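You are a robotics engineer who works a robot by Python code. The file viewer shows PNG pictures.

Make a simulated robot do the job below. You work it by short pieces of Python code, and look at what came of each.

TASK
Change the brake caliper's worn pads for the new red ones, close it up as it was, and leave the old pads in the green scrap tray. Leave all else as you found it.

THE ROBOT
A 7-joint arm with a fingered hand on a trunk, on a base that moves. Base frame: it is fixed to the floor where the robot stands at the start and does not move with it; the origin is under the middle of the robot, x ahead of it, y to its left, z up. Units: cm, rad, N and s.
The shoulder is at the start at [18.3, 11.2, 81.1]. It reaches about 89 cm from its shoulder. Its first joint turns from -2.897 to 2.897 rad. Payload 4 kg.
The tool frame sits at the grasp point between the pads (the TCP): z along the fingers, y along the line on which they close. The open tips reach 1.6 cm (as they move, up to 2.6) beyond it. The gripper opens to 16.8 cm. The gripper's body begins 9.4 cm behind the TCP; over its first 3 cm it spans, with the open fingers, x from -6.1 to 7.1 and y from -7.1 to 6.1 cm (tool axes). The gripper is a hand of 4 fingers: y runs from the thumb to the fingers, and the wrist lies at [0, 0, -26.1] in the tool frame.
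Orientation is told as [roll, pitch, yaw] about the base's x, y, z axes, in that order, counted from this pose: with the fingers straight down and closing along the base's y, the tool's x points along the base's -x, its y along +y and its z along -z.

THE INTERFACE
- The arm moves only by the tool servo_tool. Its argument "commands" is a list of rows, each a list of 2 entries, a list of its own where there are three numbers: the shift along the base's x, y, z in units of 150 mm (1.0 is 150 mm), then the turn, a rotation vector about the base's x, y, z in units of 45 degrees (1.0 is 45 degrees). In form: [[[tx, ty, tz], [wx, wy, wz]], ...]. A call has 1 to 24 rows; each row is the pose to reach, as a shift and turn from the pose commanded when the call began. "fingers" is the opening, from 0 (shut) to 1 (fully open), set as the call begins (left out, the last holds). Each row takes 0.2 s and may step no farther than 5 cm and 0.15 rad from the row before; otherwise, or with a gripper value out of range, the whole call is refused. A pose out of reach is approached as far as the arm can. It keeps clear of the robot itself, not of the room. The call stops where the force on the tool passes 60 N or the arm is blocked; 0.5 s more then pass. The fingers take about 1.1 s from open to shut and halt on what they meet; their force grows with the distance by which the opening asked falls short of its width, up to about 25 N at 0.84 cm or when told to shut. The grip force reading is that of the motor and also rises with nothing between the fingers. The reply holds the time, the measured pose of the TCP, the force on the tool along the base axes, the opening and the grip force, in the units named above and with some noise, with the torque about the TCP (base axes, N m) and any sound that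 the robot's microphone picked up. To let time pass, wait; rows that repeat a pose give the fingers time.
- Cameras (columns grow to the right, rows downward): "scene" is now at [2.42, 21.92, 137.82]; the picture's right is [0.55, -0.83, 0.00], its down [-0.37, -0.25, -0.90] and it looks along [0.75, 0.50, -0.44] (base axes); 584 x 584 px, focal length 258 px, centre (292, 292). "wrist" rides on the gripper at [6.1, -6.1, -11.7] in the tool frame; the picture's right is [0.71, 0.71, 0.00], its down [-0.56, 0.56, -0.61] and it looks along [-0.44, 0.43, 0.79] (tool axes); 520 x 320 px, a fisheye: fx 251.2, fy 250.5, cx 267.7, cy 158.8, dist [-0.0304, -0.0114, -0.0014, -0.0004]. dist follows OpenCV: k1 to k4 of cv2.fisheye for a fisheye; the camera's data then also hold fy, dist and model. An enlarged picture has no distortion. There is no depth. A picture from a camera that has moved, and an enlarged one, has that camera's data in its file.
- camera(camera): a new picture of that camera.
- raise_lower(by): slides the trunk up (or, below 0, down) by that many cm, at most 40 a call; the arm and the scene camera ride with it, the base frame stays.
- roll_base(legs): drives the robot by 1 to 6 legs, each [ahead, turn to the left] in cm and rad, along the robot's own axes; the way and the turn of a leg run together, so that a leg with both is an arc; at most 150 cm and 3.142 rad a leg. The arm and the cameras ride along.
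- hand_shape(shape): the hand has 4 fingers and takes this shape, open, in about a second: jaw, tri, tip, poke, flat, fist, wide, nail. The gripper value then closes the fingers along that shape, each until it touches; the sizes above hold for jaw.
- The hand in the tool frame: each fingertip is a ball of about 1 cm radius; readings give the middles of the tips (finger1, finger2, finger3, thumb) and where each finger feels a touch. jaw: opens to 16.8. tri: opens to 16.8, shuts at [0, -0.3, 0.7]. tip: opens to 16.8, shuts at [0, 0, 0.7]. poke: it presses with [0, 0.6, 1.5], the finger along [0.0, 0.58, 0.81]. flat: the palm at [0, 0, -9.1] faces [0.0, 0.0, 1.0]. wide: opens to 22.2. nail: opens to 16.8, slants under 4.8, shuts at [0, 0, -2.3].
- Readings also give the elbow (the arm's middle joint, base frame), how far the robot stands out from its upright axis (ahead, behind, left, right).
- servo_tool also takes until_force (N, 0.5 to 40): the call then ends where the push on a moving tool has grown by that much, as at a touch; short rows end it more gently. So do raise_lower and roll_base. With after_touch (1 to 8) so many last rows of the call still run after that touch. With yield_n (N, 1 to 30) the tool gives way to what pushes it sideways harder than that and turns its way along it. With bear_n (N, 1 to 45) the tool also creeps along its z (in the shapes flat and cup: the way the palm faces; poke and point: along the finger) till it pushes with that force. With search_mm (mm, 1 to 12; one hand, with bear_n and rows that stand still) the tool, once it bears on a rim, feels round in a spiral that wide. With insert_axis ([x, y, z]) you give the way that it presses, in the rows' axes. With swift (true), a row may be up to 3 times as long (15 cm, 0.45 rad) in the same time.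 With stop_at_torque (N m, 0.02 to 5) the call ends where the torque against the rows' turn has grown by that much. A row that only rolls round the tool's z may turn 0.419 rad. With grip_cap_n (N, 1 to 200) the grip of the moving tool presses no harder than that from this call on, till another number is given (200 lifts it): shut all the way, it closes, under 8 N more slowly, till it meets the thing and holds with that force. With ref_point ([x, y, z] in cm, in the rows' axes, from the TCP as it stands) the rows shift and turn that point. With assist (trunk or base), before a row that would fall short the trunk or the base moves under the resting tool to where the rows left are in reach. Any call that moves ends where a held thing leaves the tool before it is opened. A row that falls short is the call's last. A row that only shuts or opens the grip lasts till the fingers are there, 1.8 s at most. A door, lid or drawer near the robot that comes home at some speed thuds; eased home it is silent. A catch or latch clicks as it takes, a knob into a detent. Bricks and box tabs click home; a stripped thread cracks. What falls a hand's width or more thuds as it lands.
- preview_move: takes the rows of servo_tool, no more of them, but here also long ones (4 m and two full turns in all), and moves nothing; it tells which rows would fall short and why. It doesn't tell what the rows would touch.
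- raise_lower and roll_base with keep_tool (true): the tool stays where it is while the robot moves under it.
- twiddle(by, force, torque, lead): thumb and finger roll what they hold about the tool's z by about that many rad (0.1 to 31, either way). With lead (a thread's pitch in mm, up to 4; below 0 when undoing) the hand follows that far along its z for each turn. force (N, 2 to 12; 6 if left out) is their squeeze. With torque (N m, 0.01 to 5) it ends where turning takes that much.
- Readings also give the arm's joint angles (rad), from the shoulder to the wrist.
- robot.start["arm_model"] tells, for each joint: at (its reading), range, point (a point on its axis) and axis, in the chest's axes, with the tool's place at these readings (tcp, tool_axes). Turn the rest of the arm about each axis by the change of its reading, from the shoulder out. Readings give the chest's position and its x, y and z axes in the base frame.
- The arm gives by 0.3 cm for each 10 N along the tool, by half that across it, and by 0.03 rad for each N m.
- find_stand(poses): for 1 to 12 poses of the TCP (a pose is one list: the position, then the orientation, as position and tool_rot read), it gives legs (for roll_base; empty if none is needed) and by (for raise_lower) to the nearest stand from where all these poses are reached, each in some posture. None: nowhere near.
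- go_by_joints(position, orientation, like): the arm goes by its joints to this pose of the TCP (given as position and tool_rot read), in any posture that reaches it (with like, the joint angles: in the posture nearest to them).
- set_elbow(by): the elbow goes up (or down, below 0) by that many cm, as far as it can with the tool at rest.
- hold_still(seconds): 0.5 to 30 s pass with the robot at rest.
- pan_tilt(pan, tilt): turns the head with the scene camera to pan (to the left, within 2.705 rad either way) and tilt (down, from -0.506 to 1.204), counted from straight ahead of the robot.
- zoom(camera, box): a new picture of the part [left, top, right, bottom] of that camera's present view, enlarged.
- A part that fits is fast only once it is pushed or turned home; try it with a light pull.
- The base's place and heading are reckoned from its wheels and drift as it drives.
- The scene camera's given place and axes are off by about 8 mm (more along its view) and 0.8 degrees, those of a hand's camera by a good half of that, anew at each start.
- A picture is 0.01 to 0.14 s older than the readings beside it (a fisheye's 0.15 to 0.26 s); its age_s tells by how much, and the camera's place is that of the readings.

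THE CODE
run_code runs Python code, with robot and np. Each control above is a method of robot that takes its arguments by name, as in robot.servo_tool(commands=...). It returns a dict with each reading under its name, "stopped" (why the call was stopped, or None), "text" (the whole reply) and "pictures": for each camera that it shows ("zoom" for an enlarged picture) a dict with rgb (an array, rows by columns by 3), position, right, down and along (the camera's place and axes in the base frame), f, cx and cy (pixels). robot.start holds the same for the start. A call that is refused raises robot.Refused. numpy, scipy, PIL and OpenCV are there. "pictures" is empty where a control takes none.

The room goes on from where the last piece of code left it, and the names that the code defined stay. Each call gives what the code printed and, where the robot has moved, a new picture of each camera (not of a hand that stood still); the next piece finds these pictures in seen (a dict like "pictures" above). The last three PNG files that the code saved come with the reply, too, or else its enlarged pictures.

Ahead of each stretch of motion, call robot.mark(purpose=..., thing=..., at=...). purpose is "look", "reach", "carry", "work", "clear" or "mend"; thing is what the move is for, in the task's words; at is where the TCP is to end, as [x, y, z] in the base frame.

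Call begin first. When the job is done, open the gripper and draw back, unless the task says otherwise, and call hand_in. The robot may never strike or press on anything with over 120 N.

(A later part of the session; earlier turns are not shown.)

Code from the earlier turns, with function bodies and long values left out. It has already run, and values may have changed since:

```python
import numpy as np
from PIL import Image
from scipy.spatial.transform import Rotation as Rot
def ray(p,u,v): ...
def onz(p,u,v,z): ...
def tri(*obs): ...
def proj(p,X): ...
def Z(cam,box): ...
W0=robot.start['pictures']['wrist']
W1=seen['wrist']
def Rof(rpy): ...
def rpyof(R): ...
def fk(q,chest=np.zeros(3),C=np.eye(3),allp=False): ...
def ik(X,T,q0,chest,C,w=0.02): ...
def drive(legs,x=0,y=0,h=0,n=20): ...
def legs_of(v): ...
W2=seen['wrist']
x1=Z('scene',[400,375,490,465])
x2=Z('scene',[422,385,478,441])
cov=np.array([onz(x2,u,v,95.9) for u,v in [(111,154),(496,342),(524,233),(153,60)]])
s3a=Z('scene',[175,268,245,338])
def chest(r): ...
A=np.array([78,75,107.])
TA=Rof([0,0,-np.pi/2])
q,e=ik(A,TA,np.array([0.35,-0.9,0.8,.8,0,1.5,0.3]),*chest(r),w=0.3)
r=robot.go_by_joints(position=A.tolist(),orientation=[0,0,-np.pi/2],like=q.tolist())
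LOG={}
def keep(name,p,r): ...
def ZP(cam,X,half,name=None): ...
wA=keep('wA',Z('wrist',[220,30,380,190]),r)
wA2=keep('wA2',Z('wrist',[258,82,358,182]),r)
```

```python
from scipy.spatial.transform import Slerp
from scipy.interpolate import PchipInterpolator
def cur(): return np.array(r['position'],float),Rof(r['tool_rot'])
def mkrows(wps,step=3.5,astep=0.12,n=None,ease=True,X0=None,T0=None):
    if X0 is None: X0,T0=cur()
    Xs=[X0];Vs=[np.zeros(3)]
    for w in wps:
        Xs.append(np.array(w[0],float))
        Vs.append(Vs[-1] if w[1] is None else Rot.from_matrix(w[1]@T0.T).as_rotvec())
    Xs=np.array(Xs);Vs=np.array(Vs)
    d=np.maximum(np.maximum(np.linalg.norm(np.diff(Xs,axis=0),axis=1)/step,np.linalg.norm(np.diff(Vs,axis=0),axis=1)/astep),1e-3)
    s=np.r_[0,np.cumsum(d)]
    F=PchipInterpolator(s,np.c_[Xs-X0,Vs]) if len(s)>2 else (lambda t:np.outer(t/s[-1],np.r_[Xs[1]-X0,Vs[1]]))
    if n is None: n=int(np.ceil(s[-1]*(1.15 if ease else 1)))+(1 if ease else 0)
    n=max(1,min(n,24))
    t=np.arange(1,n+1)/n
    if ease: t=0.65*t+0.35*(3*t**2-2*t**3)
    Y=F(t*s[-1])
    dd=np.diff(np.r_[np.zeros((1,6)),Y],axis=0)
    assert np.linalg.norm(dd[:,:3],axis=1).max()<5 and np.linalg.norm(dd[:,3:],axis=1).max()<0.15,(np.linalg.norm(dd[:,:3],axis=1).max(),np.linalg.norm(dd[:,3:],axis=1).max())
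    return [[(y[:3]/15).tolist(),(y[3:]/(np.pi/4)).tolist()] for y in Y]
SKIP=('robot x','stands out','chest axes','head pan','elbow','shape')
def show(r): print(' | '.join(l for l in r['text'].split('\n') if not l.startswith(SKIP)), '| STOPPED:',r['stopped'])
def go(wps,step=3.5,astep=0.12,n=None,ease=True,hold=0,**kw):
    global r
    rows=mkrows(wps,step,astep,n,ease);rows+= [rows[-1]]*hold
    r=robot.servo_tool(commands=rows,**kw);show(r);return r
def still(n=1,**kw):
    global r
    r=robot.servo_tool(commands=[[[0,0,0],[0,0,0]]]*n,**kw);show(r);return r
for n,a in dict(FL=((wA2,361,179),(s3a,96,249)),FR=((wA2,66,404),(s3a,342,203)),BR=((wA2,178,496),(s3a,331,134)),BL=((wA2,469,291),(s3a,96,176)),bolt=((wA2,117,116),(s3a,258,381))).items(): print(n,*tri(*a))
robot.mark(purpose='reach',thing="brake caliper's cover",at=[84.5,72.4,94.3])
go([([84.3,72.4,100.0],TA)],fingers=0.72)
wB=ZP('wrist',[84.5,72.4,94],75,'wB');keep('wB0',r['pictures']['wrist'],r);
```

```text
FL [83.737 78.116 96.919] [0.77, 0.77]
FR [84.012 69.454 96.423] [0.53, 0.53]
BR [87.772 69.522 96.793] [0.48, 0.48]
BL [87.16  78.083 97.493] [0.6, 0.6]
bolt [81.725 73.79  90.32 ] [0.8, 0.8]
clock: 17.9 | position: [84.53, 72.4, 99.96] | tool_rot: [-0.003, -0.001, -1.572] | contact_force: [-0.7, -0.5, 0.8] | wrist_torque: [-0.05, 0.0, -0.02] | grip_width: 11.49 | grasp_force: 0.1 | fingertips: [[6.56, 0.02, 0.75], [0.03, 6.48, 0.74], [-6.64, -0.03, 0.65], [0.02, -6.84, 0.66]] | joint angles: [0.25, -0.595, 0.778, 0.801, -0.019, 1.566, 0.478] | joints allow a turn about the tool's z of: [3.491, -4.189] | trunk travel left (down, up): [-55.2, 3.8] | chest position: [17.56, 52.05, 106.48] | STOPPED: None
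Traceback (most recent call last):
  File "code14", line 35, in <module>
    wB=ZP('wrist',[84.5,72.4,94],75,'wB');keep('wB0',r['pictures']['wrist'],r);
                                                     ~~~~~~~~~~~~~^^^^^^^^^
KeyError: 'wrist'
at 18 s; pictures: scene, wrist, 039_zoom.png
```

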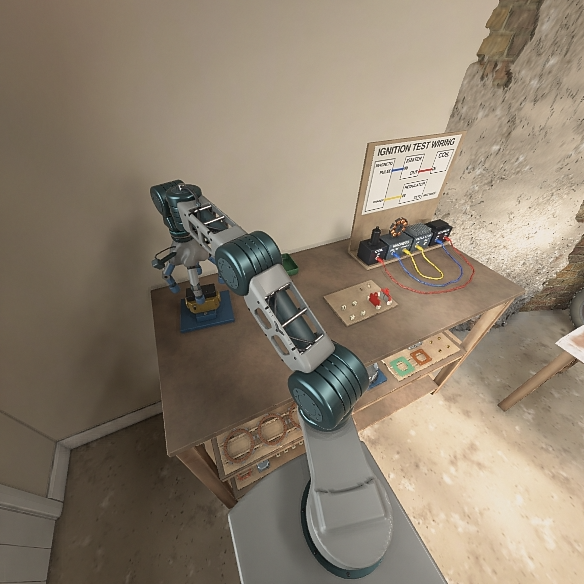

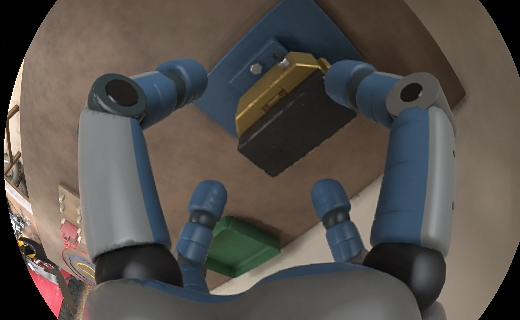

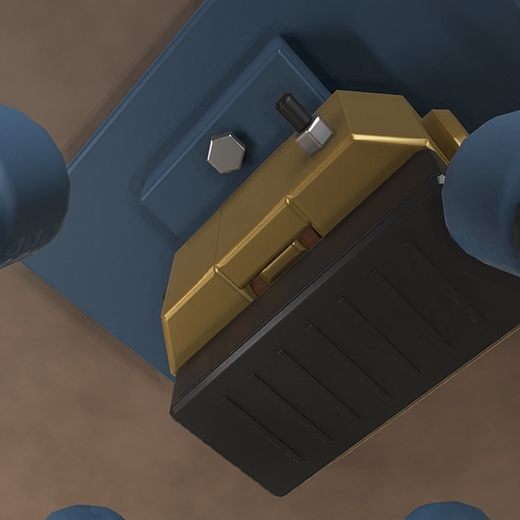

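```python
c=robot.camera(camera='wrist');print(c['text'],c.keys())
keep('wB0',c['pictures']['wrist'],r)
wB=ZP('wrist',[84.5,72.4,94],75,'wB')
for k in ('wA0','wB0'):
    p=LOG[k];T=p['T'];print(T.T@(p['position']-p['tcp']),T.T@p['right'],T.T@p['down'],T.T@p['along'])
for n,a in dict(FL=((wA2,361,179),(wB,441,180)),FR=((wA2,66,404),(wB,171,412)),BR=((wA2,178,496),(wB,279,496)),bolt=((wA2,117,116),(wB,226,153)),blk=((wA,220,190),(wB,278,35))).items(): print(n,*tri(*a))
from PIL import ImageDraw
def save(p,name,pts=None,scale=1,circ=None,lines=None):
    im=Image.fromarray(p['rgb']).convert('RGB')
    if scale!=1: im=im.resize((im.width*scale,im.height*scale),Image.BICUBIC)
    d=ImageDraw.Draw(im)
    f=lambda X:(proj(p,X)+0.0)*scale
    if pts is not None:
        for u,v in f(np.array(pts)):
            d.line([u-4,v,u+4,v],fill=(0,255,0));d.line([u,v-4,u,v+4],fill=(0,255,0))
    if circ is not None:
        for X,rad in circ:
            a=X-p['position'];a/=np.linalg.norm(a);e1=np.cross(a,[0.3,0.5,.8]);e1/=np.linalg.norm(e1);e2=np.cross(a,e1)
            t=np.linspace(0,2*np.pi,40);d.line([tuple(x) for x in f(X+rad*(np.outer(np.cos(t),e1)+np.outer(np.sin(t),e2)))],fill=(255,255,0))
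    if lines is not None:
        for l in lines: d.line([tuple(x) for x in f(np.array(l,float))],fill=(0,255,255))
    im.save(name)
for k in ('wA0','wB0'):
    p=LOG[k];tp=p['tcp']+p['tips']@p['T'].T
    save(p,k+'.png',pts=tp,scale=2,circ=[(t,1.0) for t in tp])
```

```text
taken dict_keys(['stopped', 'text', 'taken', 'pictures'])
[  6.061  -6.163 -11.838] [ 0.707  0.707 -0.001] [-0.558  0.558 -0.615] [-0.434  0.435  0.789]
[  6.271  -6.243 -11.828] [0.707 0.707 0.   ] [-0.558  0.558 -0.615] [-0.435  0.434  0.789]
FL [84.527 77.472 96.594] [0.04, 0.04]
FR [84.928 68.61  95.576] [0.07, 0.07]
BR [89.089 68.568 95.615] [0.08, 0.08]
bolt [82.302 73.145 90.205] [0.08, 0.08]
blk [81.49  76.05  88.158] [0.04, 0.04]
at 18 s; pictures: wA0.png, wB0.png
```

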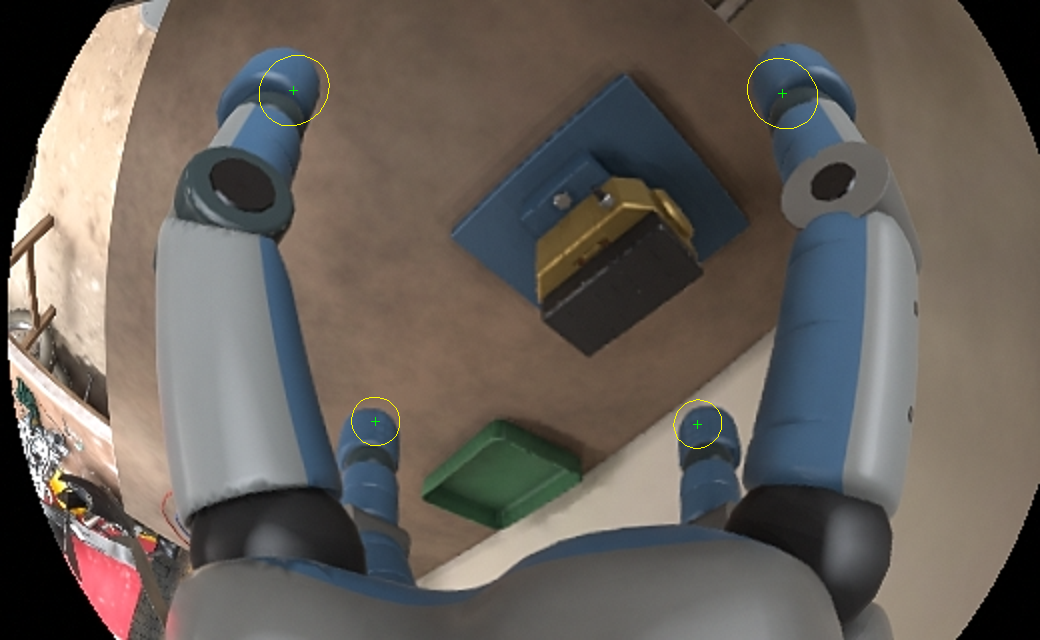

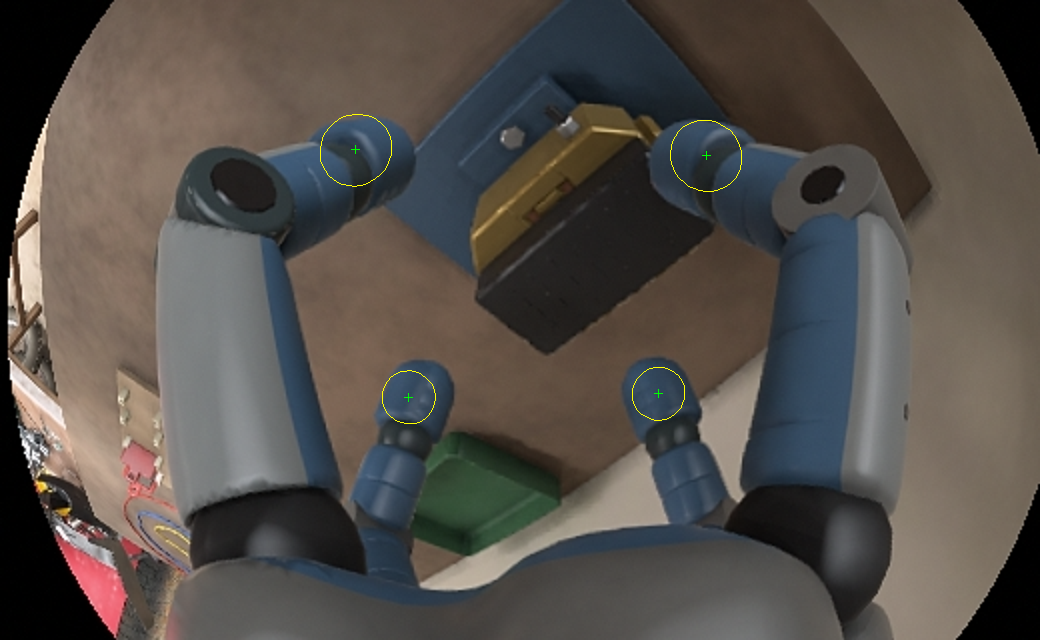

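```python
for i in range(5):
    p=robot.camera(camera='wrist')['pictures']['wrist'];print(p['position'],p['right'],p['along'])
r=robot.hold_still(seconds=0.5);show(r)
for i in range(2):
    p=robot.camera(camera='wrist')['pictures']['wrist'];print(p['position'],p['right'],p['along'])
keep('wB0',p,r)
wB=ZP('wrist',[84.5,72.4,94],75,'wB')
p=keep('wBt',Z('wrist',[140,10,400,270]),r);tp=p['tcp']+p['tips']@p['T'].T
save(p,'wBt.png',pts=tp,scale=2,circ=[(t,1.0) for t in tp])
p=keep('sB',Z('scene',[155,255,235,335]),r)
save(p,'sB.png',pts=tp,scale=2,circ=[(t,1.0) for t in tp])
```

```text
[ 78.33  78.69 111.8 ] [ 0.708  0.706 -0.003] [ 0.432 -0.436 -0.789]
[ 78.33  78.69 111.8 ] [ 0.708  0.706 -0.003] [ 0.432 -0.436 -0.789]
[ 78.33  78.69 111.8 ] [ 0.708  0.706 -0.003] [ 0.432 -0.436 -0.789]
[ 78.33  78.69 111.8 ] [ 0.708  0.706 -0.003] [ 0.432 -0.436 -0.789]
[ 78.33  78.69 111.8 ] [ 0.708  0.706 -0.003] [ 0.432 -0.436 -0.789]
clock: 18.4 | position: [84.52, 72.44, 99.93] | tool_rot: [-0.003, 0.001, -1.571] | contact_force: [0.9, 0.5, 0.3] | mean force: [0.04, 0.08, -0.09] | wrist_torque: [-0.04, 0.02, 0.02] | grip_width: 12.02 | grasp_force: 0.0 | fingertips: [[7.07, -0.01, 0.61], [-0.02, 6.91, 0.57], [-7.05, 0.03, 0.71], [-0.04, -6.97, 0.74]] | joint angles: [0.253, -0.604, 0.78, 0.799, -0.01, 1.564, 0.473] | trunk travel left (down, up): [-55.0, 4.0] | chest position: [17.57, 52.04, 106.48] | STOPPED: None
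[ 78.32  78.72 111.76] [ 0.708  0.706 -0.002] [ 0.433 -0.436 -0.789]
[ 78.32  78.72 111.76] [ 0.708  0.706 -0.002] [ 0.433 -0.436 -0.789]
at 18 s; pictures: scene, wrist, wBt.png, sB.png
```

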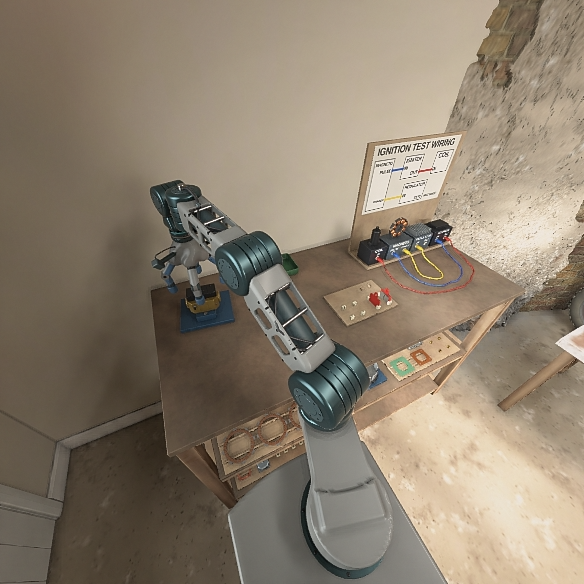

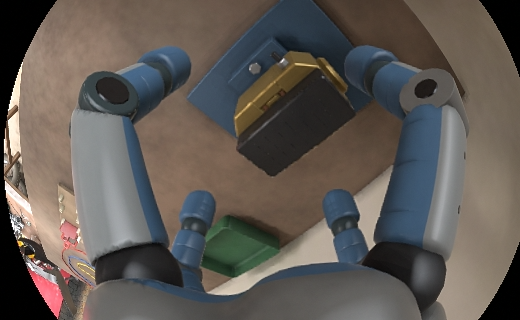

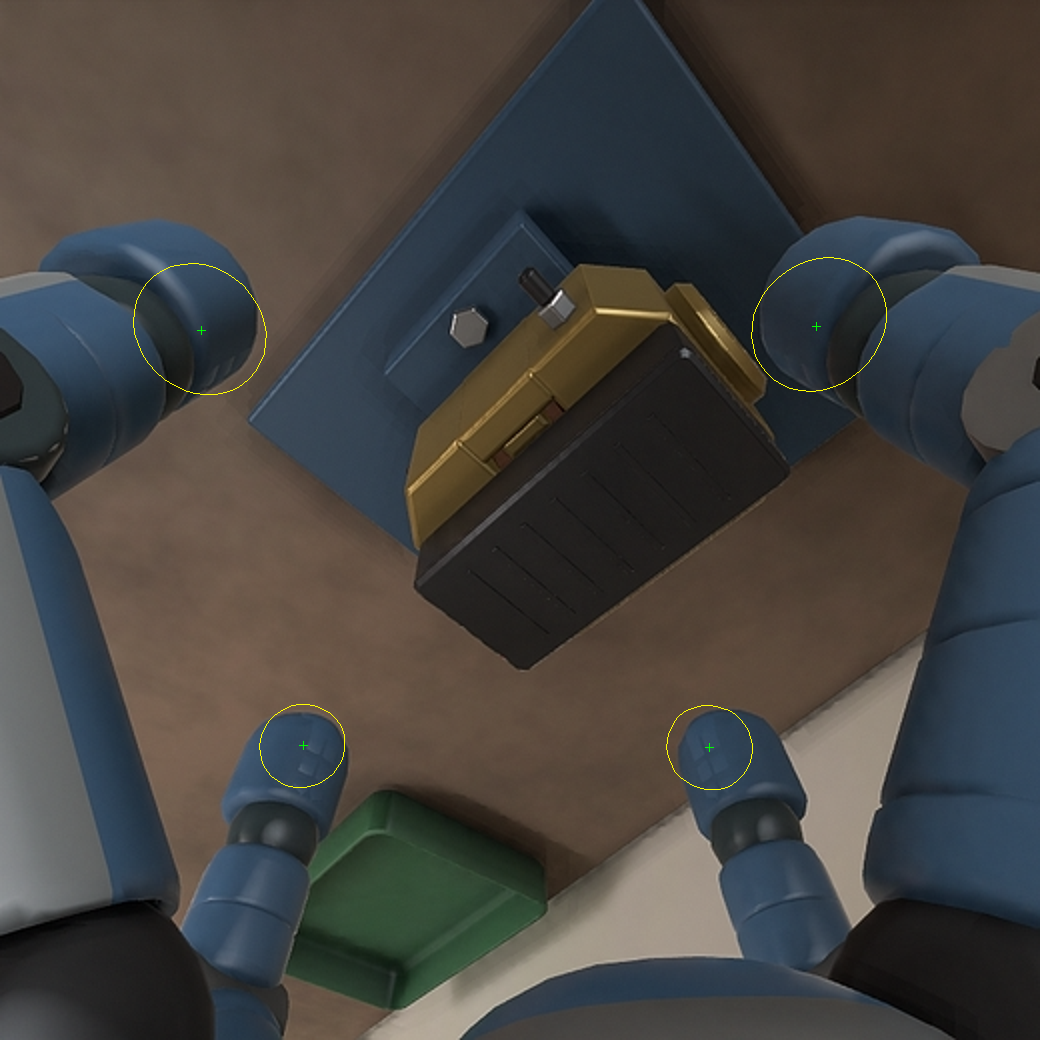

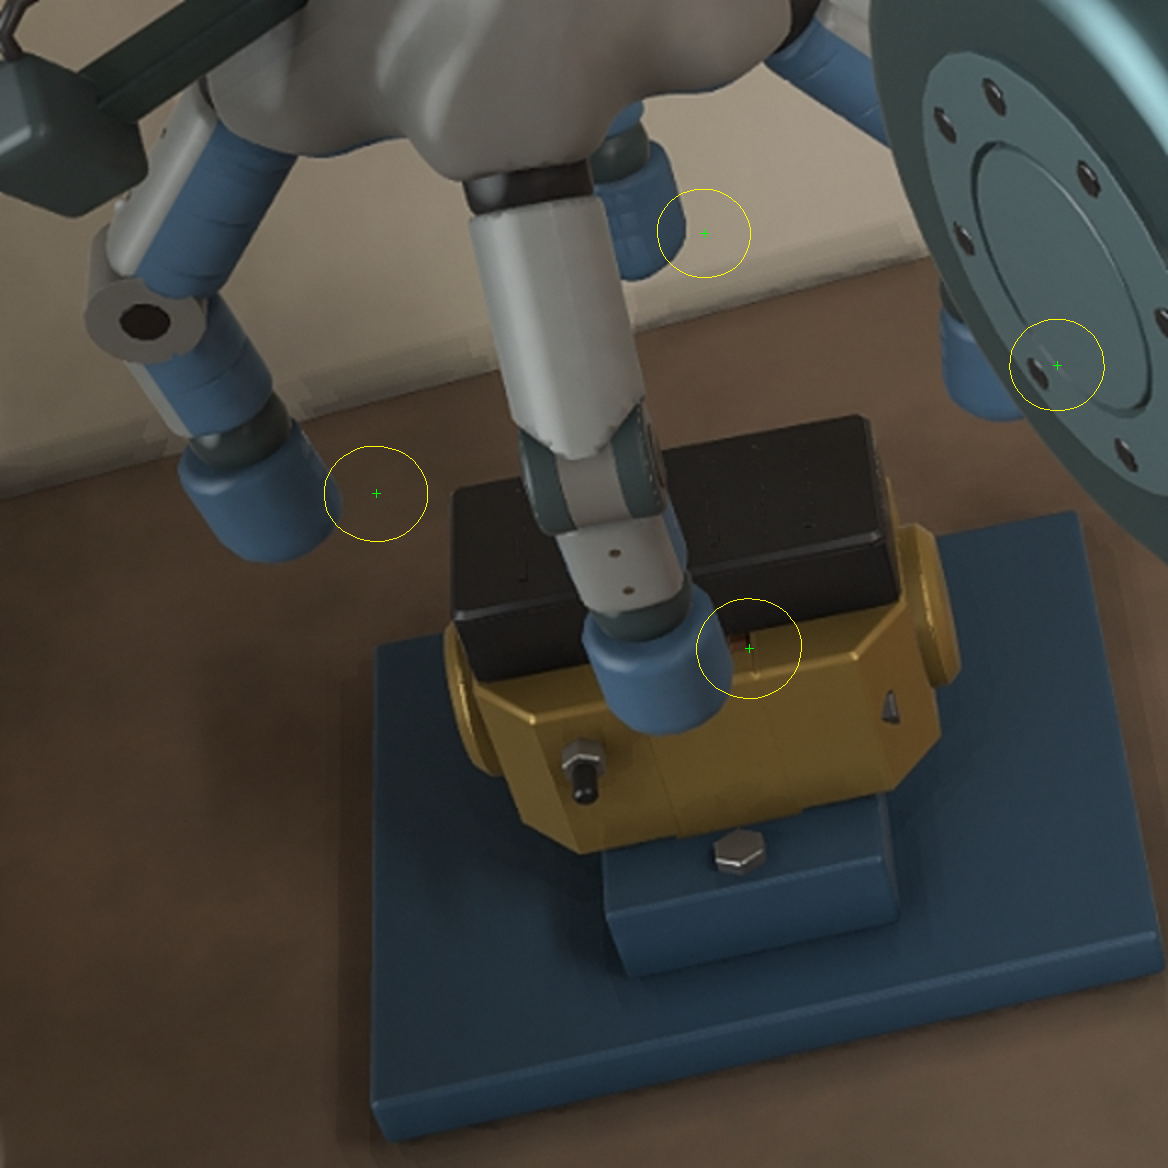

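```python
for p,X,rp in ((W0,[3.83,36.7,103.97],[-0.001,0,0.001]),(W1,[3.83,36.77,121.76],[-.003,-.001,.001]),(W2,[17.27,88.73,121.89],[-.001,0,.111]),(LOG['wA0'],[78.02,75,106.97],[-.003,-.001,-1.572]),(LOG['wB0'],r['position'],r['tool_rot'])):
    T=Rof(rp);print(T.T@(p['position']-X),T.T@p['right'],T.T@p['along'])
wB=keep('wB',Z('wrist',[230,45,362,180]),r)
save(wB,'wB.png',scale=2);save(wA2,'wA2.png',scale=2)
```

```text
[  6.216  -6.205 -11.644] [ 0.707  0.708 -0.002] [-0.433  0.435  0.789]
[  6.104  -6.099 -11.858] [ 0.706  0.708 -0.003] [-0.433  0.436  0.789]
[  6.053  -6.018 -11.694] [ 0.708  0.706 -0.002] [-0.432  0.435  0.79 ]
[  6.061  -6.163 -11.838] [ 0.707  0.707 -0.001] [-0.434  0.435  0.789]
[  6.291  -6.237 -11.805] [0.707 0.708 0.001] [-0.437  0.435  0.787]
at 18 s; pictures: wB.png, wA2.png
```

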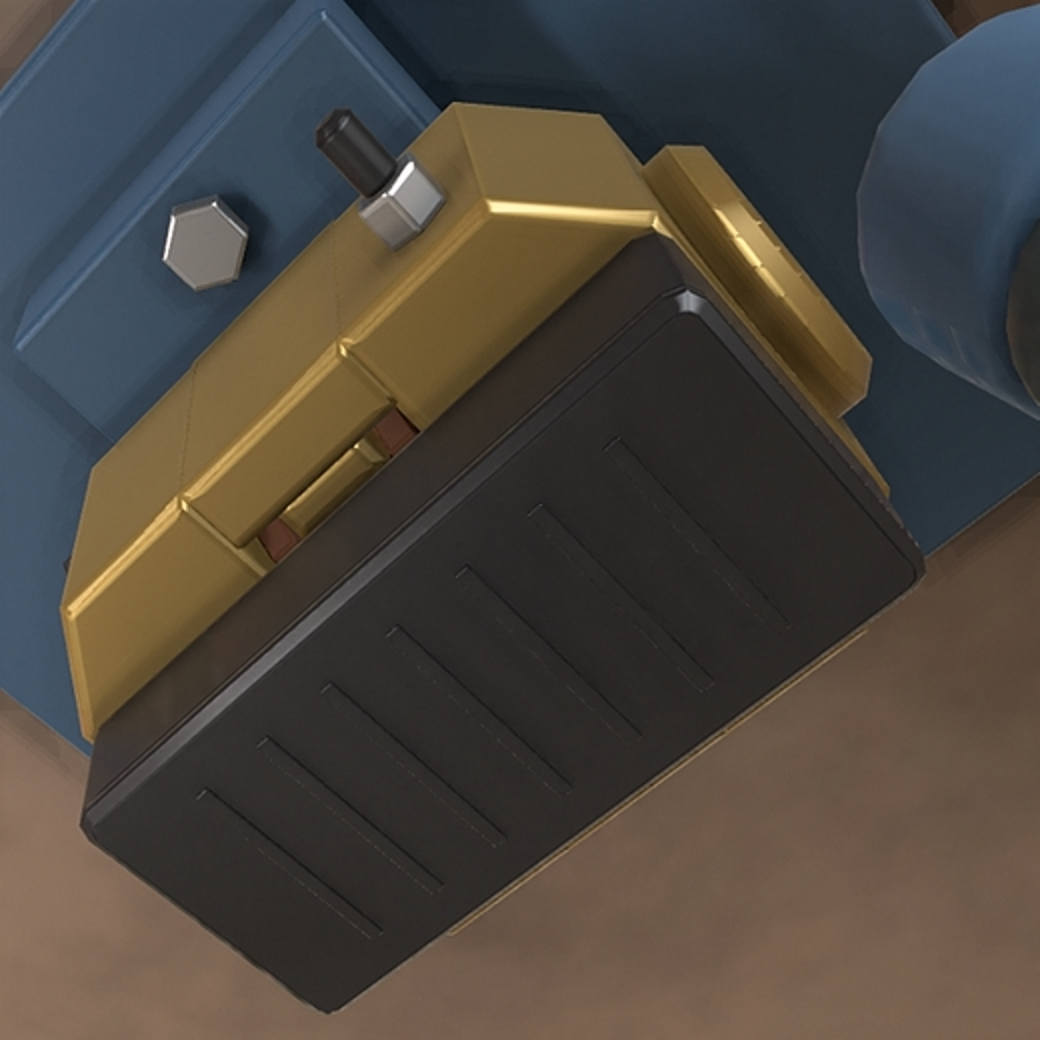

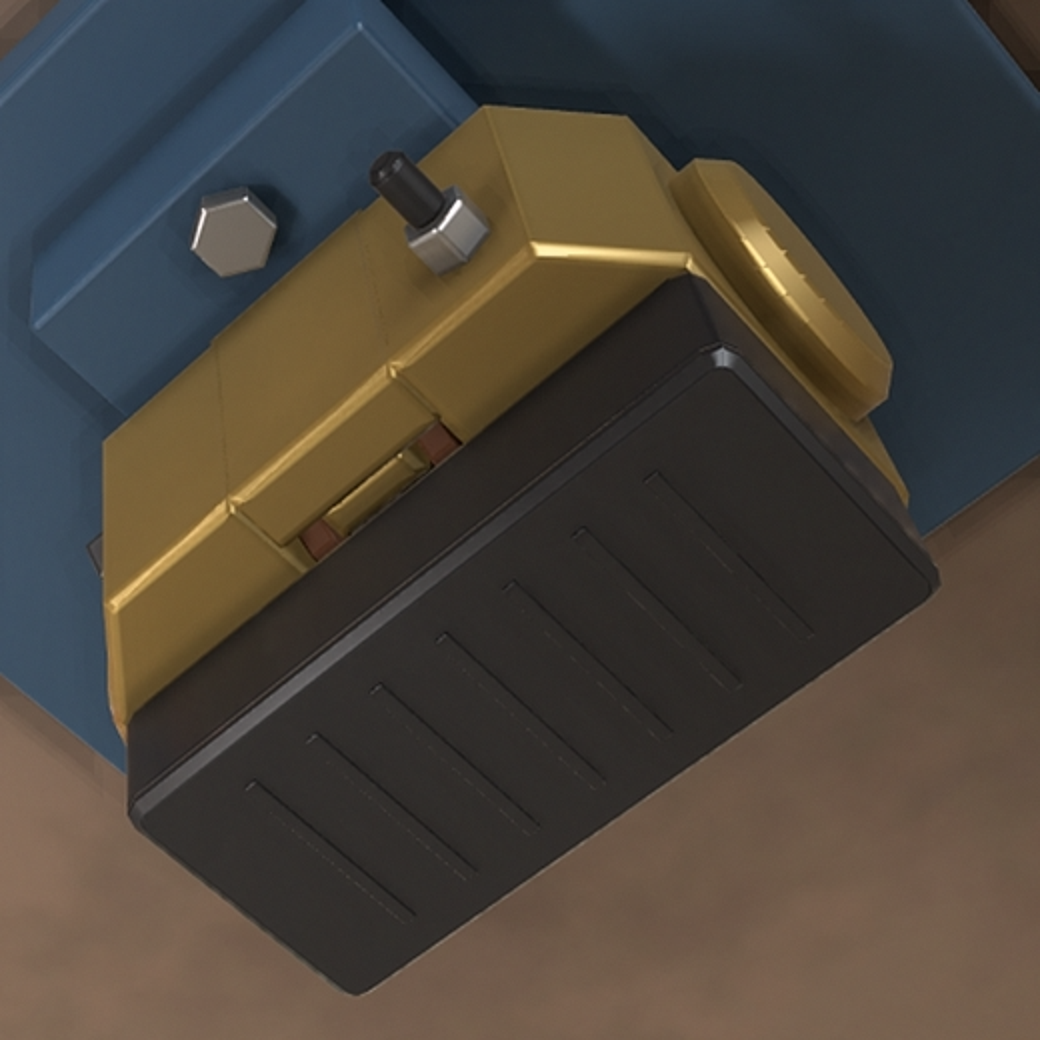

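```python
ca=np.array([(722,360),(138,815),(355,992),(935,586)])/2; cb=np.array([(687,305),(90,827),(328,1008),(919,576)])/2
for z in (95.4,95.7,96,96.3,96.6):
    a=np.array([onz(wA2,*c,z) for c in ca]);b=np.array([onz(wB,*c,z) for c in cb])
    print(z,a.mean(0),b.mean(0),'L',np.linalg.norm(a[0]-a[1]).round(2),np.linalg.norm(b[0]-b[1]).round(2),'W',np.linalg.norm(a[1]-a[2]).round(2),np.linalg.norm(b[1]-b[2]).round(2),'yaw',[round(np.arctan2(-(x[0]-x[1]+x[3]-x[2])[0],(x[0]-x[1]+x[3]-x[2])[1]),4) for x in (a,b)])
print(b)
sB=LOG['sB']
print([onz(sB,u/2,v/2,95.9) for u,v in [(455,614),(880,535),(865,415),(455,490)]])
for t,uv in zip(tp,[(285,510),(640,235),(995,368),(668,680)]): print(t,onz(sB,uv[0]/2,uv[1]/2,t[2]))
```

```text
95.4 [87.256 72.815 95.4  ] [86.989 73.022 95.4  ] L 8.81 8.79 W 4.12 4.07 yaw [np.float64(0.0021), np.float64(-0.0021)]
95.7 [87.059 72.921 95.7  ] [86.83  73.127 95.7  ] L 8.7 8.62 W 4.06 3.99 yaw [np.float64(0.0021), np.float64(-0.0021)]
96 [86.862 73.026 96.   ] [86.671 73.231 96.   ] L 8.59 8.46 W 4.01 3.92 yaw [np.float64(0.0021), np.float64(-0.0021)]
96.3 [86.666 73.132 96.3  ] [86.512 73.335 96.3  ] L 8.47 8.3 W 3.96 3.84 yaw [np.float64(0.0021), np.float64(-0.0021)]
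96.6 [86.469 73.238 96.6  ] [86.353 73.44  96.6  ] L 8.36 8.14 W 3.91 3.77 yaw [np.float64(0.0021), np.float64(-0.0021)]
[[84.466 77.515 96.6  ]
 [84.46  69.374 96.6  ]
 [88.229 69.361 96.6  ]
 [88.257 77.51  96.6  ]]
[array([84.221, 78.853, 95.9  ]), array([84.006, 69.888, 95.9  ]), array([88.205, 69.834, 95.9  ]), array([88.369, 78.789, 95.9  ])]
[84.51  79.511 99.327] [84.56  81.325 99.327]
[91.428 72.419 99.339] [91.818 73.807 99.339]
[84.546 65.391 99.213] [84.859 66.694 99.213]
[77.548 72.402 99.211] [77.127 74.013 99.211]
at 18 s; pictures: none, as the robot has not moved
```

```python
o,d=ray(wB,652/2,235/2);c0=onz(wB,687/2,297/2,95.3);t=np.dot((c0-o)[:2],d[:2])/np.dot(d[:2],d[:2]);print('cover bottom',o+t*d,c0)
go([([86.3,72.8,98],TA),([86.8,72.9,95.0],TA)],step=2.0)
wC=keep('wC',Z('wrist',[180,20,400,240]),r)
still(1,fingers=0.0,grip_cap_n=18)
print(r['text'])
def tipsW(r): return np.array(r['position'])+np.array(r['fingertips'])@Rof(r['tool_rot']).T
print(tipsW(r))
wC2=keep('wC2',Z('wrist',[170,20,390,240]),r)
sC=ZP('scene',[86,71.3,95],35,'sC')
```

```text
cover bottom [84.928 77.443 93.339] [84.931 77.459 95.3  ]
clock: 19.8 | position: [86.6, 72.87, 95.0] | tool_rot: [0.004, -0.005, -1.569] | contact_force: [-0.4, 0.4, 0.3] | wrist_torque: [-0.04, 0.0, 0.01] | grip_width: 12.02 | grasp_force: 0.0 | fingertips: [[7.07, -0.01, 0.61], [-0.02, 6.91, 0.57], [-7.05, 0.03, 0.71], [-0.04, -6.97, 0.74]] | joint angles: [0.192, -0.525, 0.859, 0.831, 0.051, 1.447, 0.394] | joints allow a turn about the tool's z of: [2.618, -4.189] | trunk travel left (down, up): [-55.0, 4.0] | chest position: [17.57, 52.06, 106.5] | STOPPED: None
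clock: 23.4 | position: [86.57, 72.85, 94.99] | tool_rot: [0.006, -0.004, -1.568] | contact_force: [-1.3, -0.3, -1.3] | mean force: [0.08, 0.03, 0.07] | wrist_torque: [0.02, 0.0, 0.01] | grip_width: 5.41 | grasp_force: 17.8 | fingertips: [[5.27, -0.01, 0.58], [-0.01, 3.26, 0.55], [-5.12, 0.02, 0.58], [0.02, -2.52, 0.66]] | touch: [[4.63, 0.06, 0.63], [-0.05, 2.61, 0.66], [-4.54, -0.03, 0.62], [0.09, -1.85, 0.67]] | joint angles: [0.194, -0.529, 0.857, 0.836, 0.051, 1.445, 0.394] | joints allow a turn about the tool's z of: [2.618, -4.189] | trunk travel left (down, up): [-55.0, 4.0] | chest position: [17.57, 52.05, 106.5] | STOPPED: None
clock: 23.4
position: [86.57, 72.85, 94.99]
tool_rot: [0.006, -0.004, -1.568]
contact_force: [-1.3, -0.3, -1.3]
mean force: [0.08, 0.03, 0.07]
wrist_torque: [0.02, 0.0, 0.01]
grip_width: 5.41
grasp_force: 17.8
shape: jaw
fingertips: [[5.27, -0.01, 0.58], [-0.01, 3.26, 0.55], [-5.12, 0.02, 0.58], [0.02, -2.52, 0.66]]
touch: [[4.63, 0.06, 0.63], [-0.05, 2.61, 0.66], [-4.54, -0.03, 0.62], [0.09, -1.85, 0.67]]
joint angles: [0.194, -0.529, 0.857, 0.836, 0.051, 1.445, 0.394]
elbow: [60.13, 60.85, 120.92]
joints allow a turn about the tool's z of: [2.618, -4.189]
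trunk travel left (down, up): [-55.0, 4.0]
robot x, y, heading: [17.92, 52.17, 0.114]
stands out: [78.8, 25.5, 26.7, 26.7]
chest position: [17.57, 52.05, 106.5]
chest axes: [[0.9937, 0.1123, -0.0001], [-0.1123, 0.9937, -0.0001], [0.0001, 0.0001, 1.0]]
head pan, tilt: [-0.419, 0.75]
[[86.549 78.118 94.389]
 [89.833 72.847 94.46 ]
 [86.608 67.728 94.431]
 [84.054 72.86  94.315]]
at 23 s; pictures: scene, wrist, 059_zoom.png, 061_zoom.png, 063_zoom.png
```

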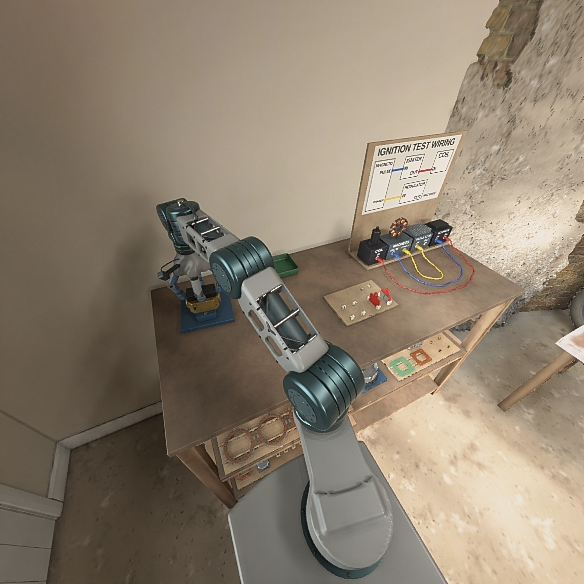

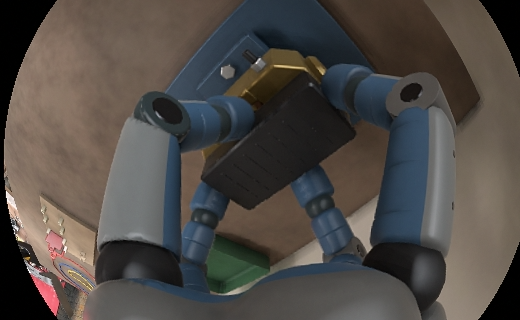

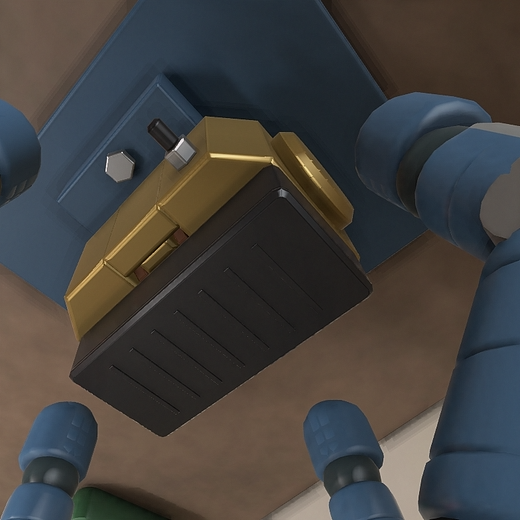

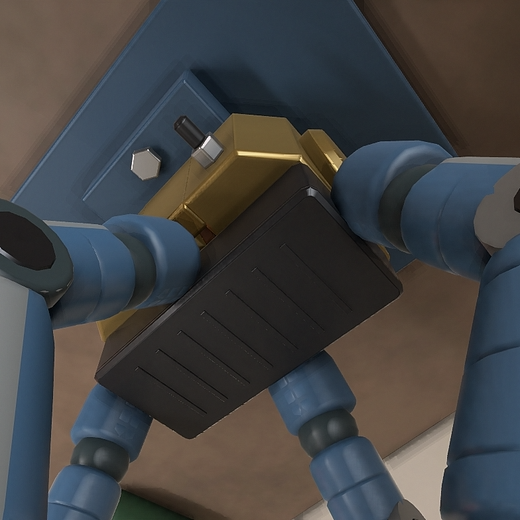

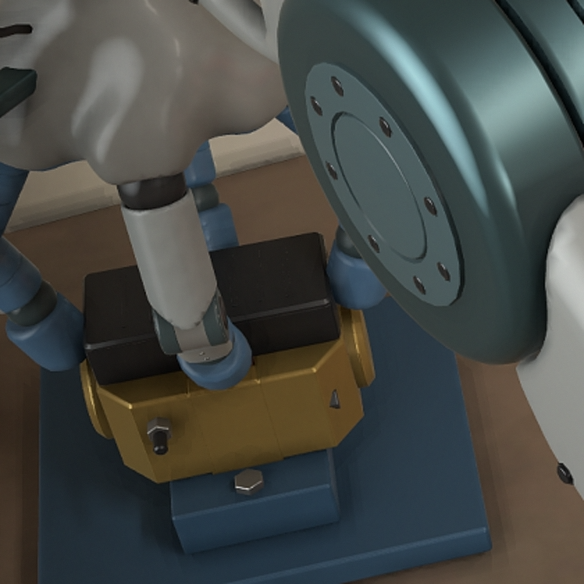

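```python
COV=dict(X=np.array(r['position']),T=Rof(r['tool_rot']),tips=np.array(r['fingertips']),cam=wC2['position'])
robot.mark(purpose='work',thing="brake caliper's cover",at=[86.57,72.85,98.5])
X,T=cur()
go([(X+[0,0,3.5],None)],step=0.6,ease=False,until_force=35)
print(r['text'])
wD=keep('wD',Z('wrist',[170,20,390,240]),r)
sD=ZP('scene',[86,71.3,95],35,'sD')
```

```text
clock: 25.3 | position: [86.79, 72.96, 98.57] | tool_rot: [0.005, -0.002, -1.572] | contact_force: [-0.6, -0.1, -0.1] | wrist_torque: [0.0, -0.02, 0.0] | grip_width: 5.41 | grasp_force: 18.3 | fingertips: [[5.27, -0.01, 0.58], [-0.01, 3.26, 0.55], [-5.12, 0.02, 0.58], [0.02, -2.52, 0.66]] | touch: [[4.62, -0.04, 0.54], [-0.09, 2.65, 0.61], [-4.51, 0.01, 0.56], [-0.08, -1.78, 0.61]] | joint angles: [0.065, -0.375, 0.826, 0.766, 0.161, 1.545, 0.262] | joints allow a turn about the tool's z of: [3.142, -3.84] | trunk travel left (down, up): [-55.0, 4.0] | chest position: [17.56, 52.06, 106.5] | heard: pop | STOPPED: None
clock: 25.3
position: [86.79, 72.96, 98.57]
tool_rot: [0.005, -0.002, -1.572]
contact_force: [-0.6, -0.1, -0.1]
wrist_torque: [0.0, -0.02, 0.0]
grip_width: 5.41
grasp_force: 18.3
shape: jaw
fingertips: [[5.27, -0.01, 0.58], [-0.01, 3.26, 0.55], [-5.12, 0.02, 0.58], [0.02, -2.52, 0.66]]
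touch: [[4.62, -0.04, 0.54], [-0.09, 2.65, 0.61], [-4.51, 0.01, 0.56], [-0.08, -1.78, 0.61]]
joint angles: [0.065, -0.375, 0.826, 0.766, 0.161, 1.545, 0.262]
elbow: [60.03, 62.4, 121.77]
joints allow a turn about the tool's z of: [3.142, -3.84]
trunk travel left (down, up): [-55.0, 4.0]
robot x, y, heading: [17.92, 52.17, 0.114]
stands out: [79.0, 25.5, 26.7, 26.7]
chest position: [17.56, 52.06, 106.5]
chest axes: [[0.9937, 0.1122, 0.0], [-0.1122, 0.9937, -0.0002], [0.0, 0.0002, 1.0]]
head pan, tilt: [-0.419, 0.75]
heard: pop
at 25 s; pictures: scene, wrist, 066_zoom.png, 068_zoom.png
```

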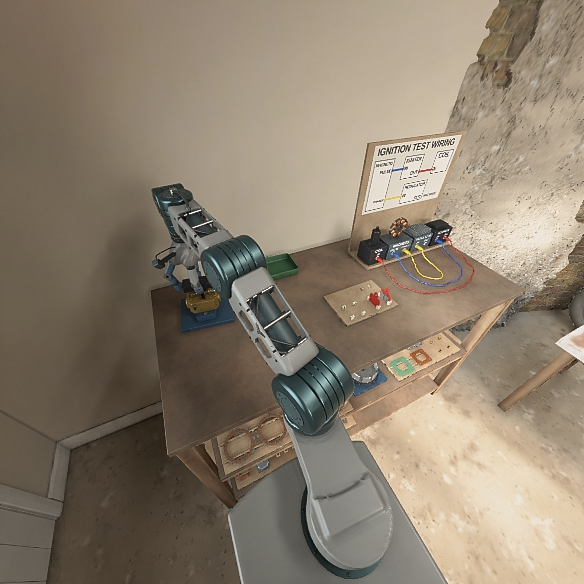

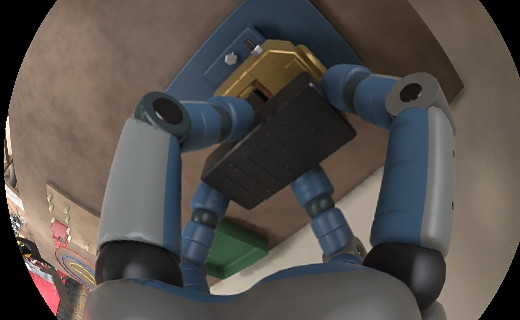

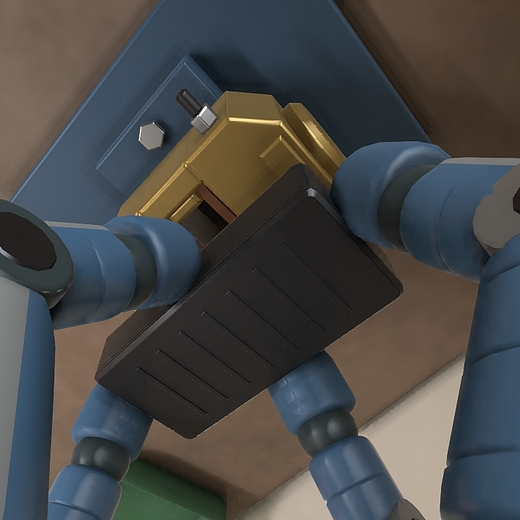

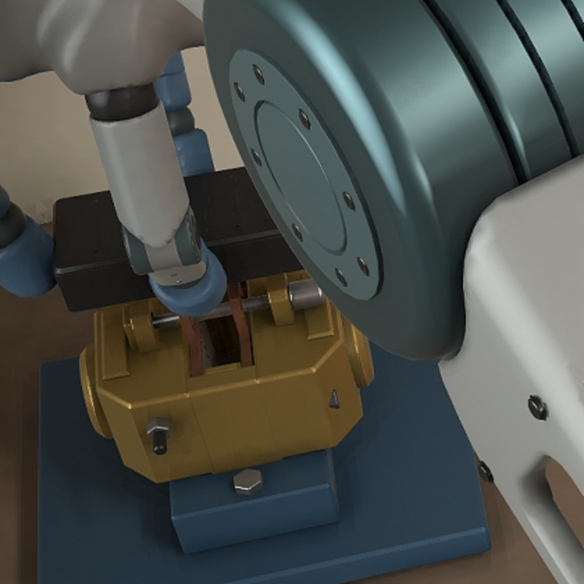

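```python
robot.mark(purpose='carry',thing="brake caliper's cover",at=[68,73,87.1])
go([([78,73,98.6],None),([70,73,94.5],None),([68,73,88.6],TA)],step=3.0)
X,T=cur()
go([(X+[0,0,-2.6],None)],step=0.3,ease=False,until_force=3)
print(r['text'])
sE=ZP('scene',[86.9,74.4,94],24,'sE')
wE=keep('wE',Z('wrist',[170,20,390,240]),r)
```

```text
clock: 28.0 | position: [67.6, 72.92, 88.37] | tool_rot: [-0.001, 0.004, -1.57] | contact_force: [-0.8, 0.4, -0.8] | wrist_torque: [-0.02, -0.01, -0.02] | grip_width: 5.41 | grasp_force: 18.4 | fingertips: [[5.27, -0.01, 0.58], [-0.01, 3.26, 0.55], [-5.12, 0.02, 0.58], [0.02, -2.52, 0.66]] | touch: [[4.64, 0.02, 0.61], [-0.03, 2.58, 0.58], [-4.41, -0.02, 0.57], [-0.01, -1.81, 0.6]] | joint angles: [0.464, -1.089, 0.405, 1.829, -0.005, 0.904, 0.738] | joints allow a turn about the tool's z of: [2.269, -3.665] | trunk travel left (down, up): [-55.0, 4.0] | chest position: [17.65, 51.96, 106.78] | STOPPED: None
clock: 30.1 | position: [67.63, 72.92, 86.87] | tool_rot: [0.001, 0.004, -1.57] | contact_force: [0.8, -1.1, 1.0] | wrist_torque: [-0.06, -0.03, 0.02] | grip_width: 5.41 | grasp_force: 17.7 | fingertips: [[5.27, -0.01, 0.58], [-0.01, 3.26, 0.55], [-5.12, 0.02, 0.58], [0.02, -2.52, 0.66]] | touch: [[4.6, -0.02, 0.56], [0.01, 2.62, 0.68], [-4.5, -0.02, 0.67], [0.02, -1.79, 0.65]] | joint angles: [0.459, -1.084, 0.442, 1.84, -0.002, 0.857, 0.738] | joints allow a turn about the tool's z of: [2.269, -3.665] | trunk travel left (down, up): [-55.1, 3.9] | chest position: [17.65, 51.95, 106.77] | stopped in row 8: the force on the tool changed by as much as was asked; the commanded pose now lies on the row's line, as far along as the tool got | STOPPED: stopped in row 8: the force on the tool changed by as much as was asked; the commanded pose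 now lies on the row's line, as far along as the tool got
clock: 30.1
position: [67.63, 72.92, 86.87]
tool_rot: [0.001, 0.004, -1.57]
contact_force: [0.8, -1.1, 1.0]
wrist_torque: [-0.06, -0.03, 0.02]
grip_width: 5.41
grasp_force: 17.7
shape: jaw
fingertips: [[5.27, -0.01, 0.58], [-0.01, 3.26, 0.55], [-5.12, 0.02, 0.58], [0.02, -2.52, 0.66]]
touch: [[4.6, -0.02, 0.56], [0.01, 2.62, 0.68], [-4.5, -0.02, 0.67], [0.02, -1.79, 0.65]]
joint angles: [0.459, -1.084, 0.442, 1.84, -0.002, 0.857, 0.738]
elbow: [49.8, 56.39, 129.18]
joints allow a turn about the tool's z of: [2.269, -3.665]
trunk travel left (down, up): [-55.1, 3.9]
robot x, y, heading: [17.92, 52.17, 0.114]
stands out: [60.2, 25.5, 26.7, 26.7]
chest position: [17.65, 51.95, 106.77]
chest axes: [[0.9937, 0.1122, 0.0], [-0.1122, 0.9937, -0.0001], [0.0, 0.0001, 1.0]]
head pan, tilt: [-0.419, 0.75]
stopped in row 8: the force on the tool changed by as much as was asked; the commanded pose now lies on the row's line, as far along as the tool got
at 30 s; pictures: scene, wrist, 073_zoom.png, 074_zoom.png
```

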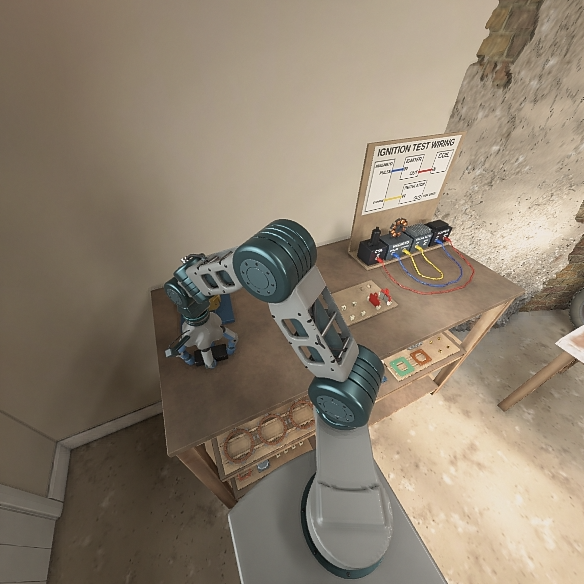

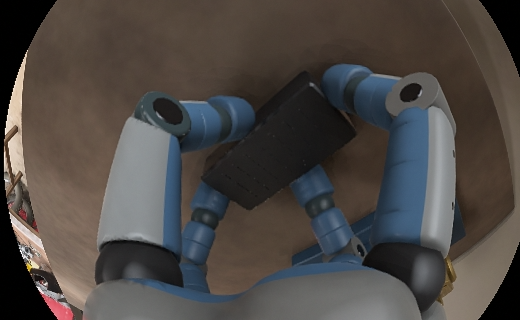

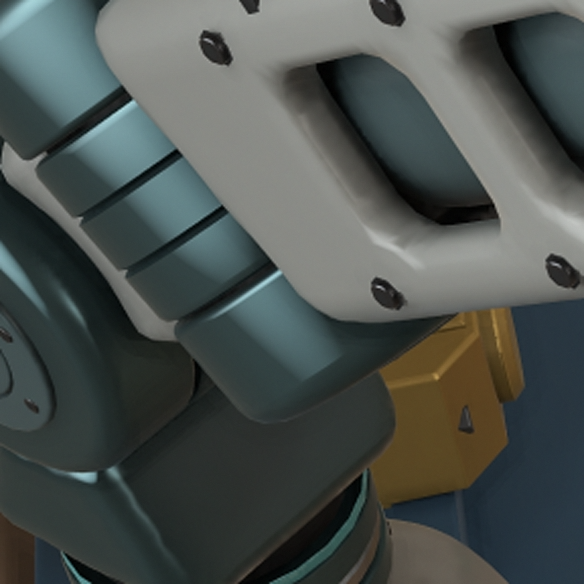

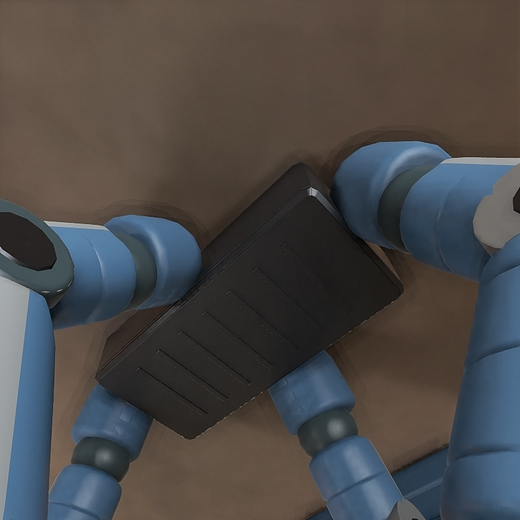

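```python
PARK=dict(X=np.array(r['position']),T=Rof(r['tool_rot']),cam=wE['position'])
robot.mark(purpose='clear',thing="brake caliper's cover",at=[67.6,72.9,93])
still(1,fingers=0.68)
wE2=keep('wE2',Z('wrist',[170,20,390,240]),r)
robot.mark(purpose='reach',thing="pad pin of the brake caliper",at=[86.9,69.3,95])
go([([67.8,72.9,93],None),([74,71,100.5],None),([83,68,102],TA)],step=3.5,hold=1)
r=robot.hand_shape(shape='tip');show(r)
wF=ZP('wrist',[86.9,72.9,93.8],62,'wF')
sF=ZP('scene',[86.9,74.4,94],24,'sF')
save(wF,'wF.png',scale=2);save(sF,'sF.png',scale=2)
```

```text
clock: 31.6 | position: [67.63, 72.92, 86.86] | tool_rot: [-0.001, 0.006, -1.57] | contact_force: [0.2, -0.2, -0.3] | mean force: [-0.07, 0.12, 0.33] | wrist_torque: [0.01, -0.01, -0.01] | grip_width: 11.56 | grasp_force: 0.1 | fingertips: [[6.91, 0.1, 0.63], [0.01, 6.56, 0.67], [-6.75, 0.0, 0.65], [0.04, -6.56, 0.78]] | joint angles: [0.459, -1.084, 0.443, 1.84, -0.005, 0.855, 0.74] | joints allow a turn about the tool's z of: [2.269, -3.665] | trunk travel left (down, up): [-55.1, 3.9] | chest position: [17.65, 51.95, 106.78] | STOPPED: None
clock: 34.3 | position: [83.27, 67.87, 101.92] | tool_rot: [0.0, -0.005, -1.57] | contact_force: [0.1, 0.4, -0.2] | wrist_torque: [0.01, 0.02, -0.01] | grip_width: 11.47 | grasp_force: 0.1 | fingertips: [[6.73, 0.03, 0.62], [0.01, 6.56, 0.67], [-6.68, 0.02, 0.67], [0.0, -6.72, 0.86]] | joint angles: [0.265, -0.56, 0.607, 1.023, 0.079, 1.513, 0.328] | joints allow a turn about the tool's z of: [3.665, -4.189] | trunk travel left (down, up): [-55.1, 3.9] | chest position: [17.67, 51.96, 106.78] | STOPPED: None
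clock: 35.2 | position: [83.23, 67.88, 101.92] | tool_rot: [0.001, -0.005, -1.57] | contact_force: [0.3, -0.5, 0.4] | wrist_torque: [0.03, 0.02, 0.03] | grip_width: 16.73 | grasp_force: 0.0 | fingertips: [[11.96, -0.07, -0.8], [0.01, 9.28, 0.57], [-12.08, -0.03, -0.87], [-0.03, -9.29, 0.65]] | joint angles: [0.264, -0.56, 0.606, 1.026, 0.087, 1.511, 0.321] | trunk travel left (down, up): [-55.1, 3.9] | chest position: [17.66, 51.95, 106.78] | STOPPED: None
at 35 s; pictures: scene, wrist, wF.png, sF.png
```

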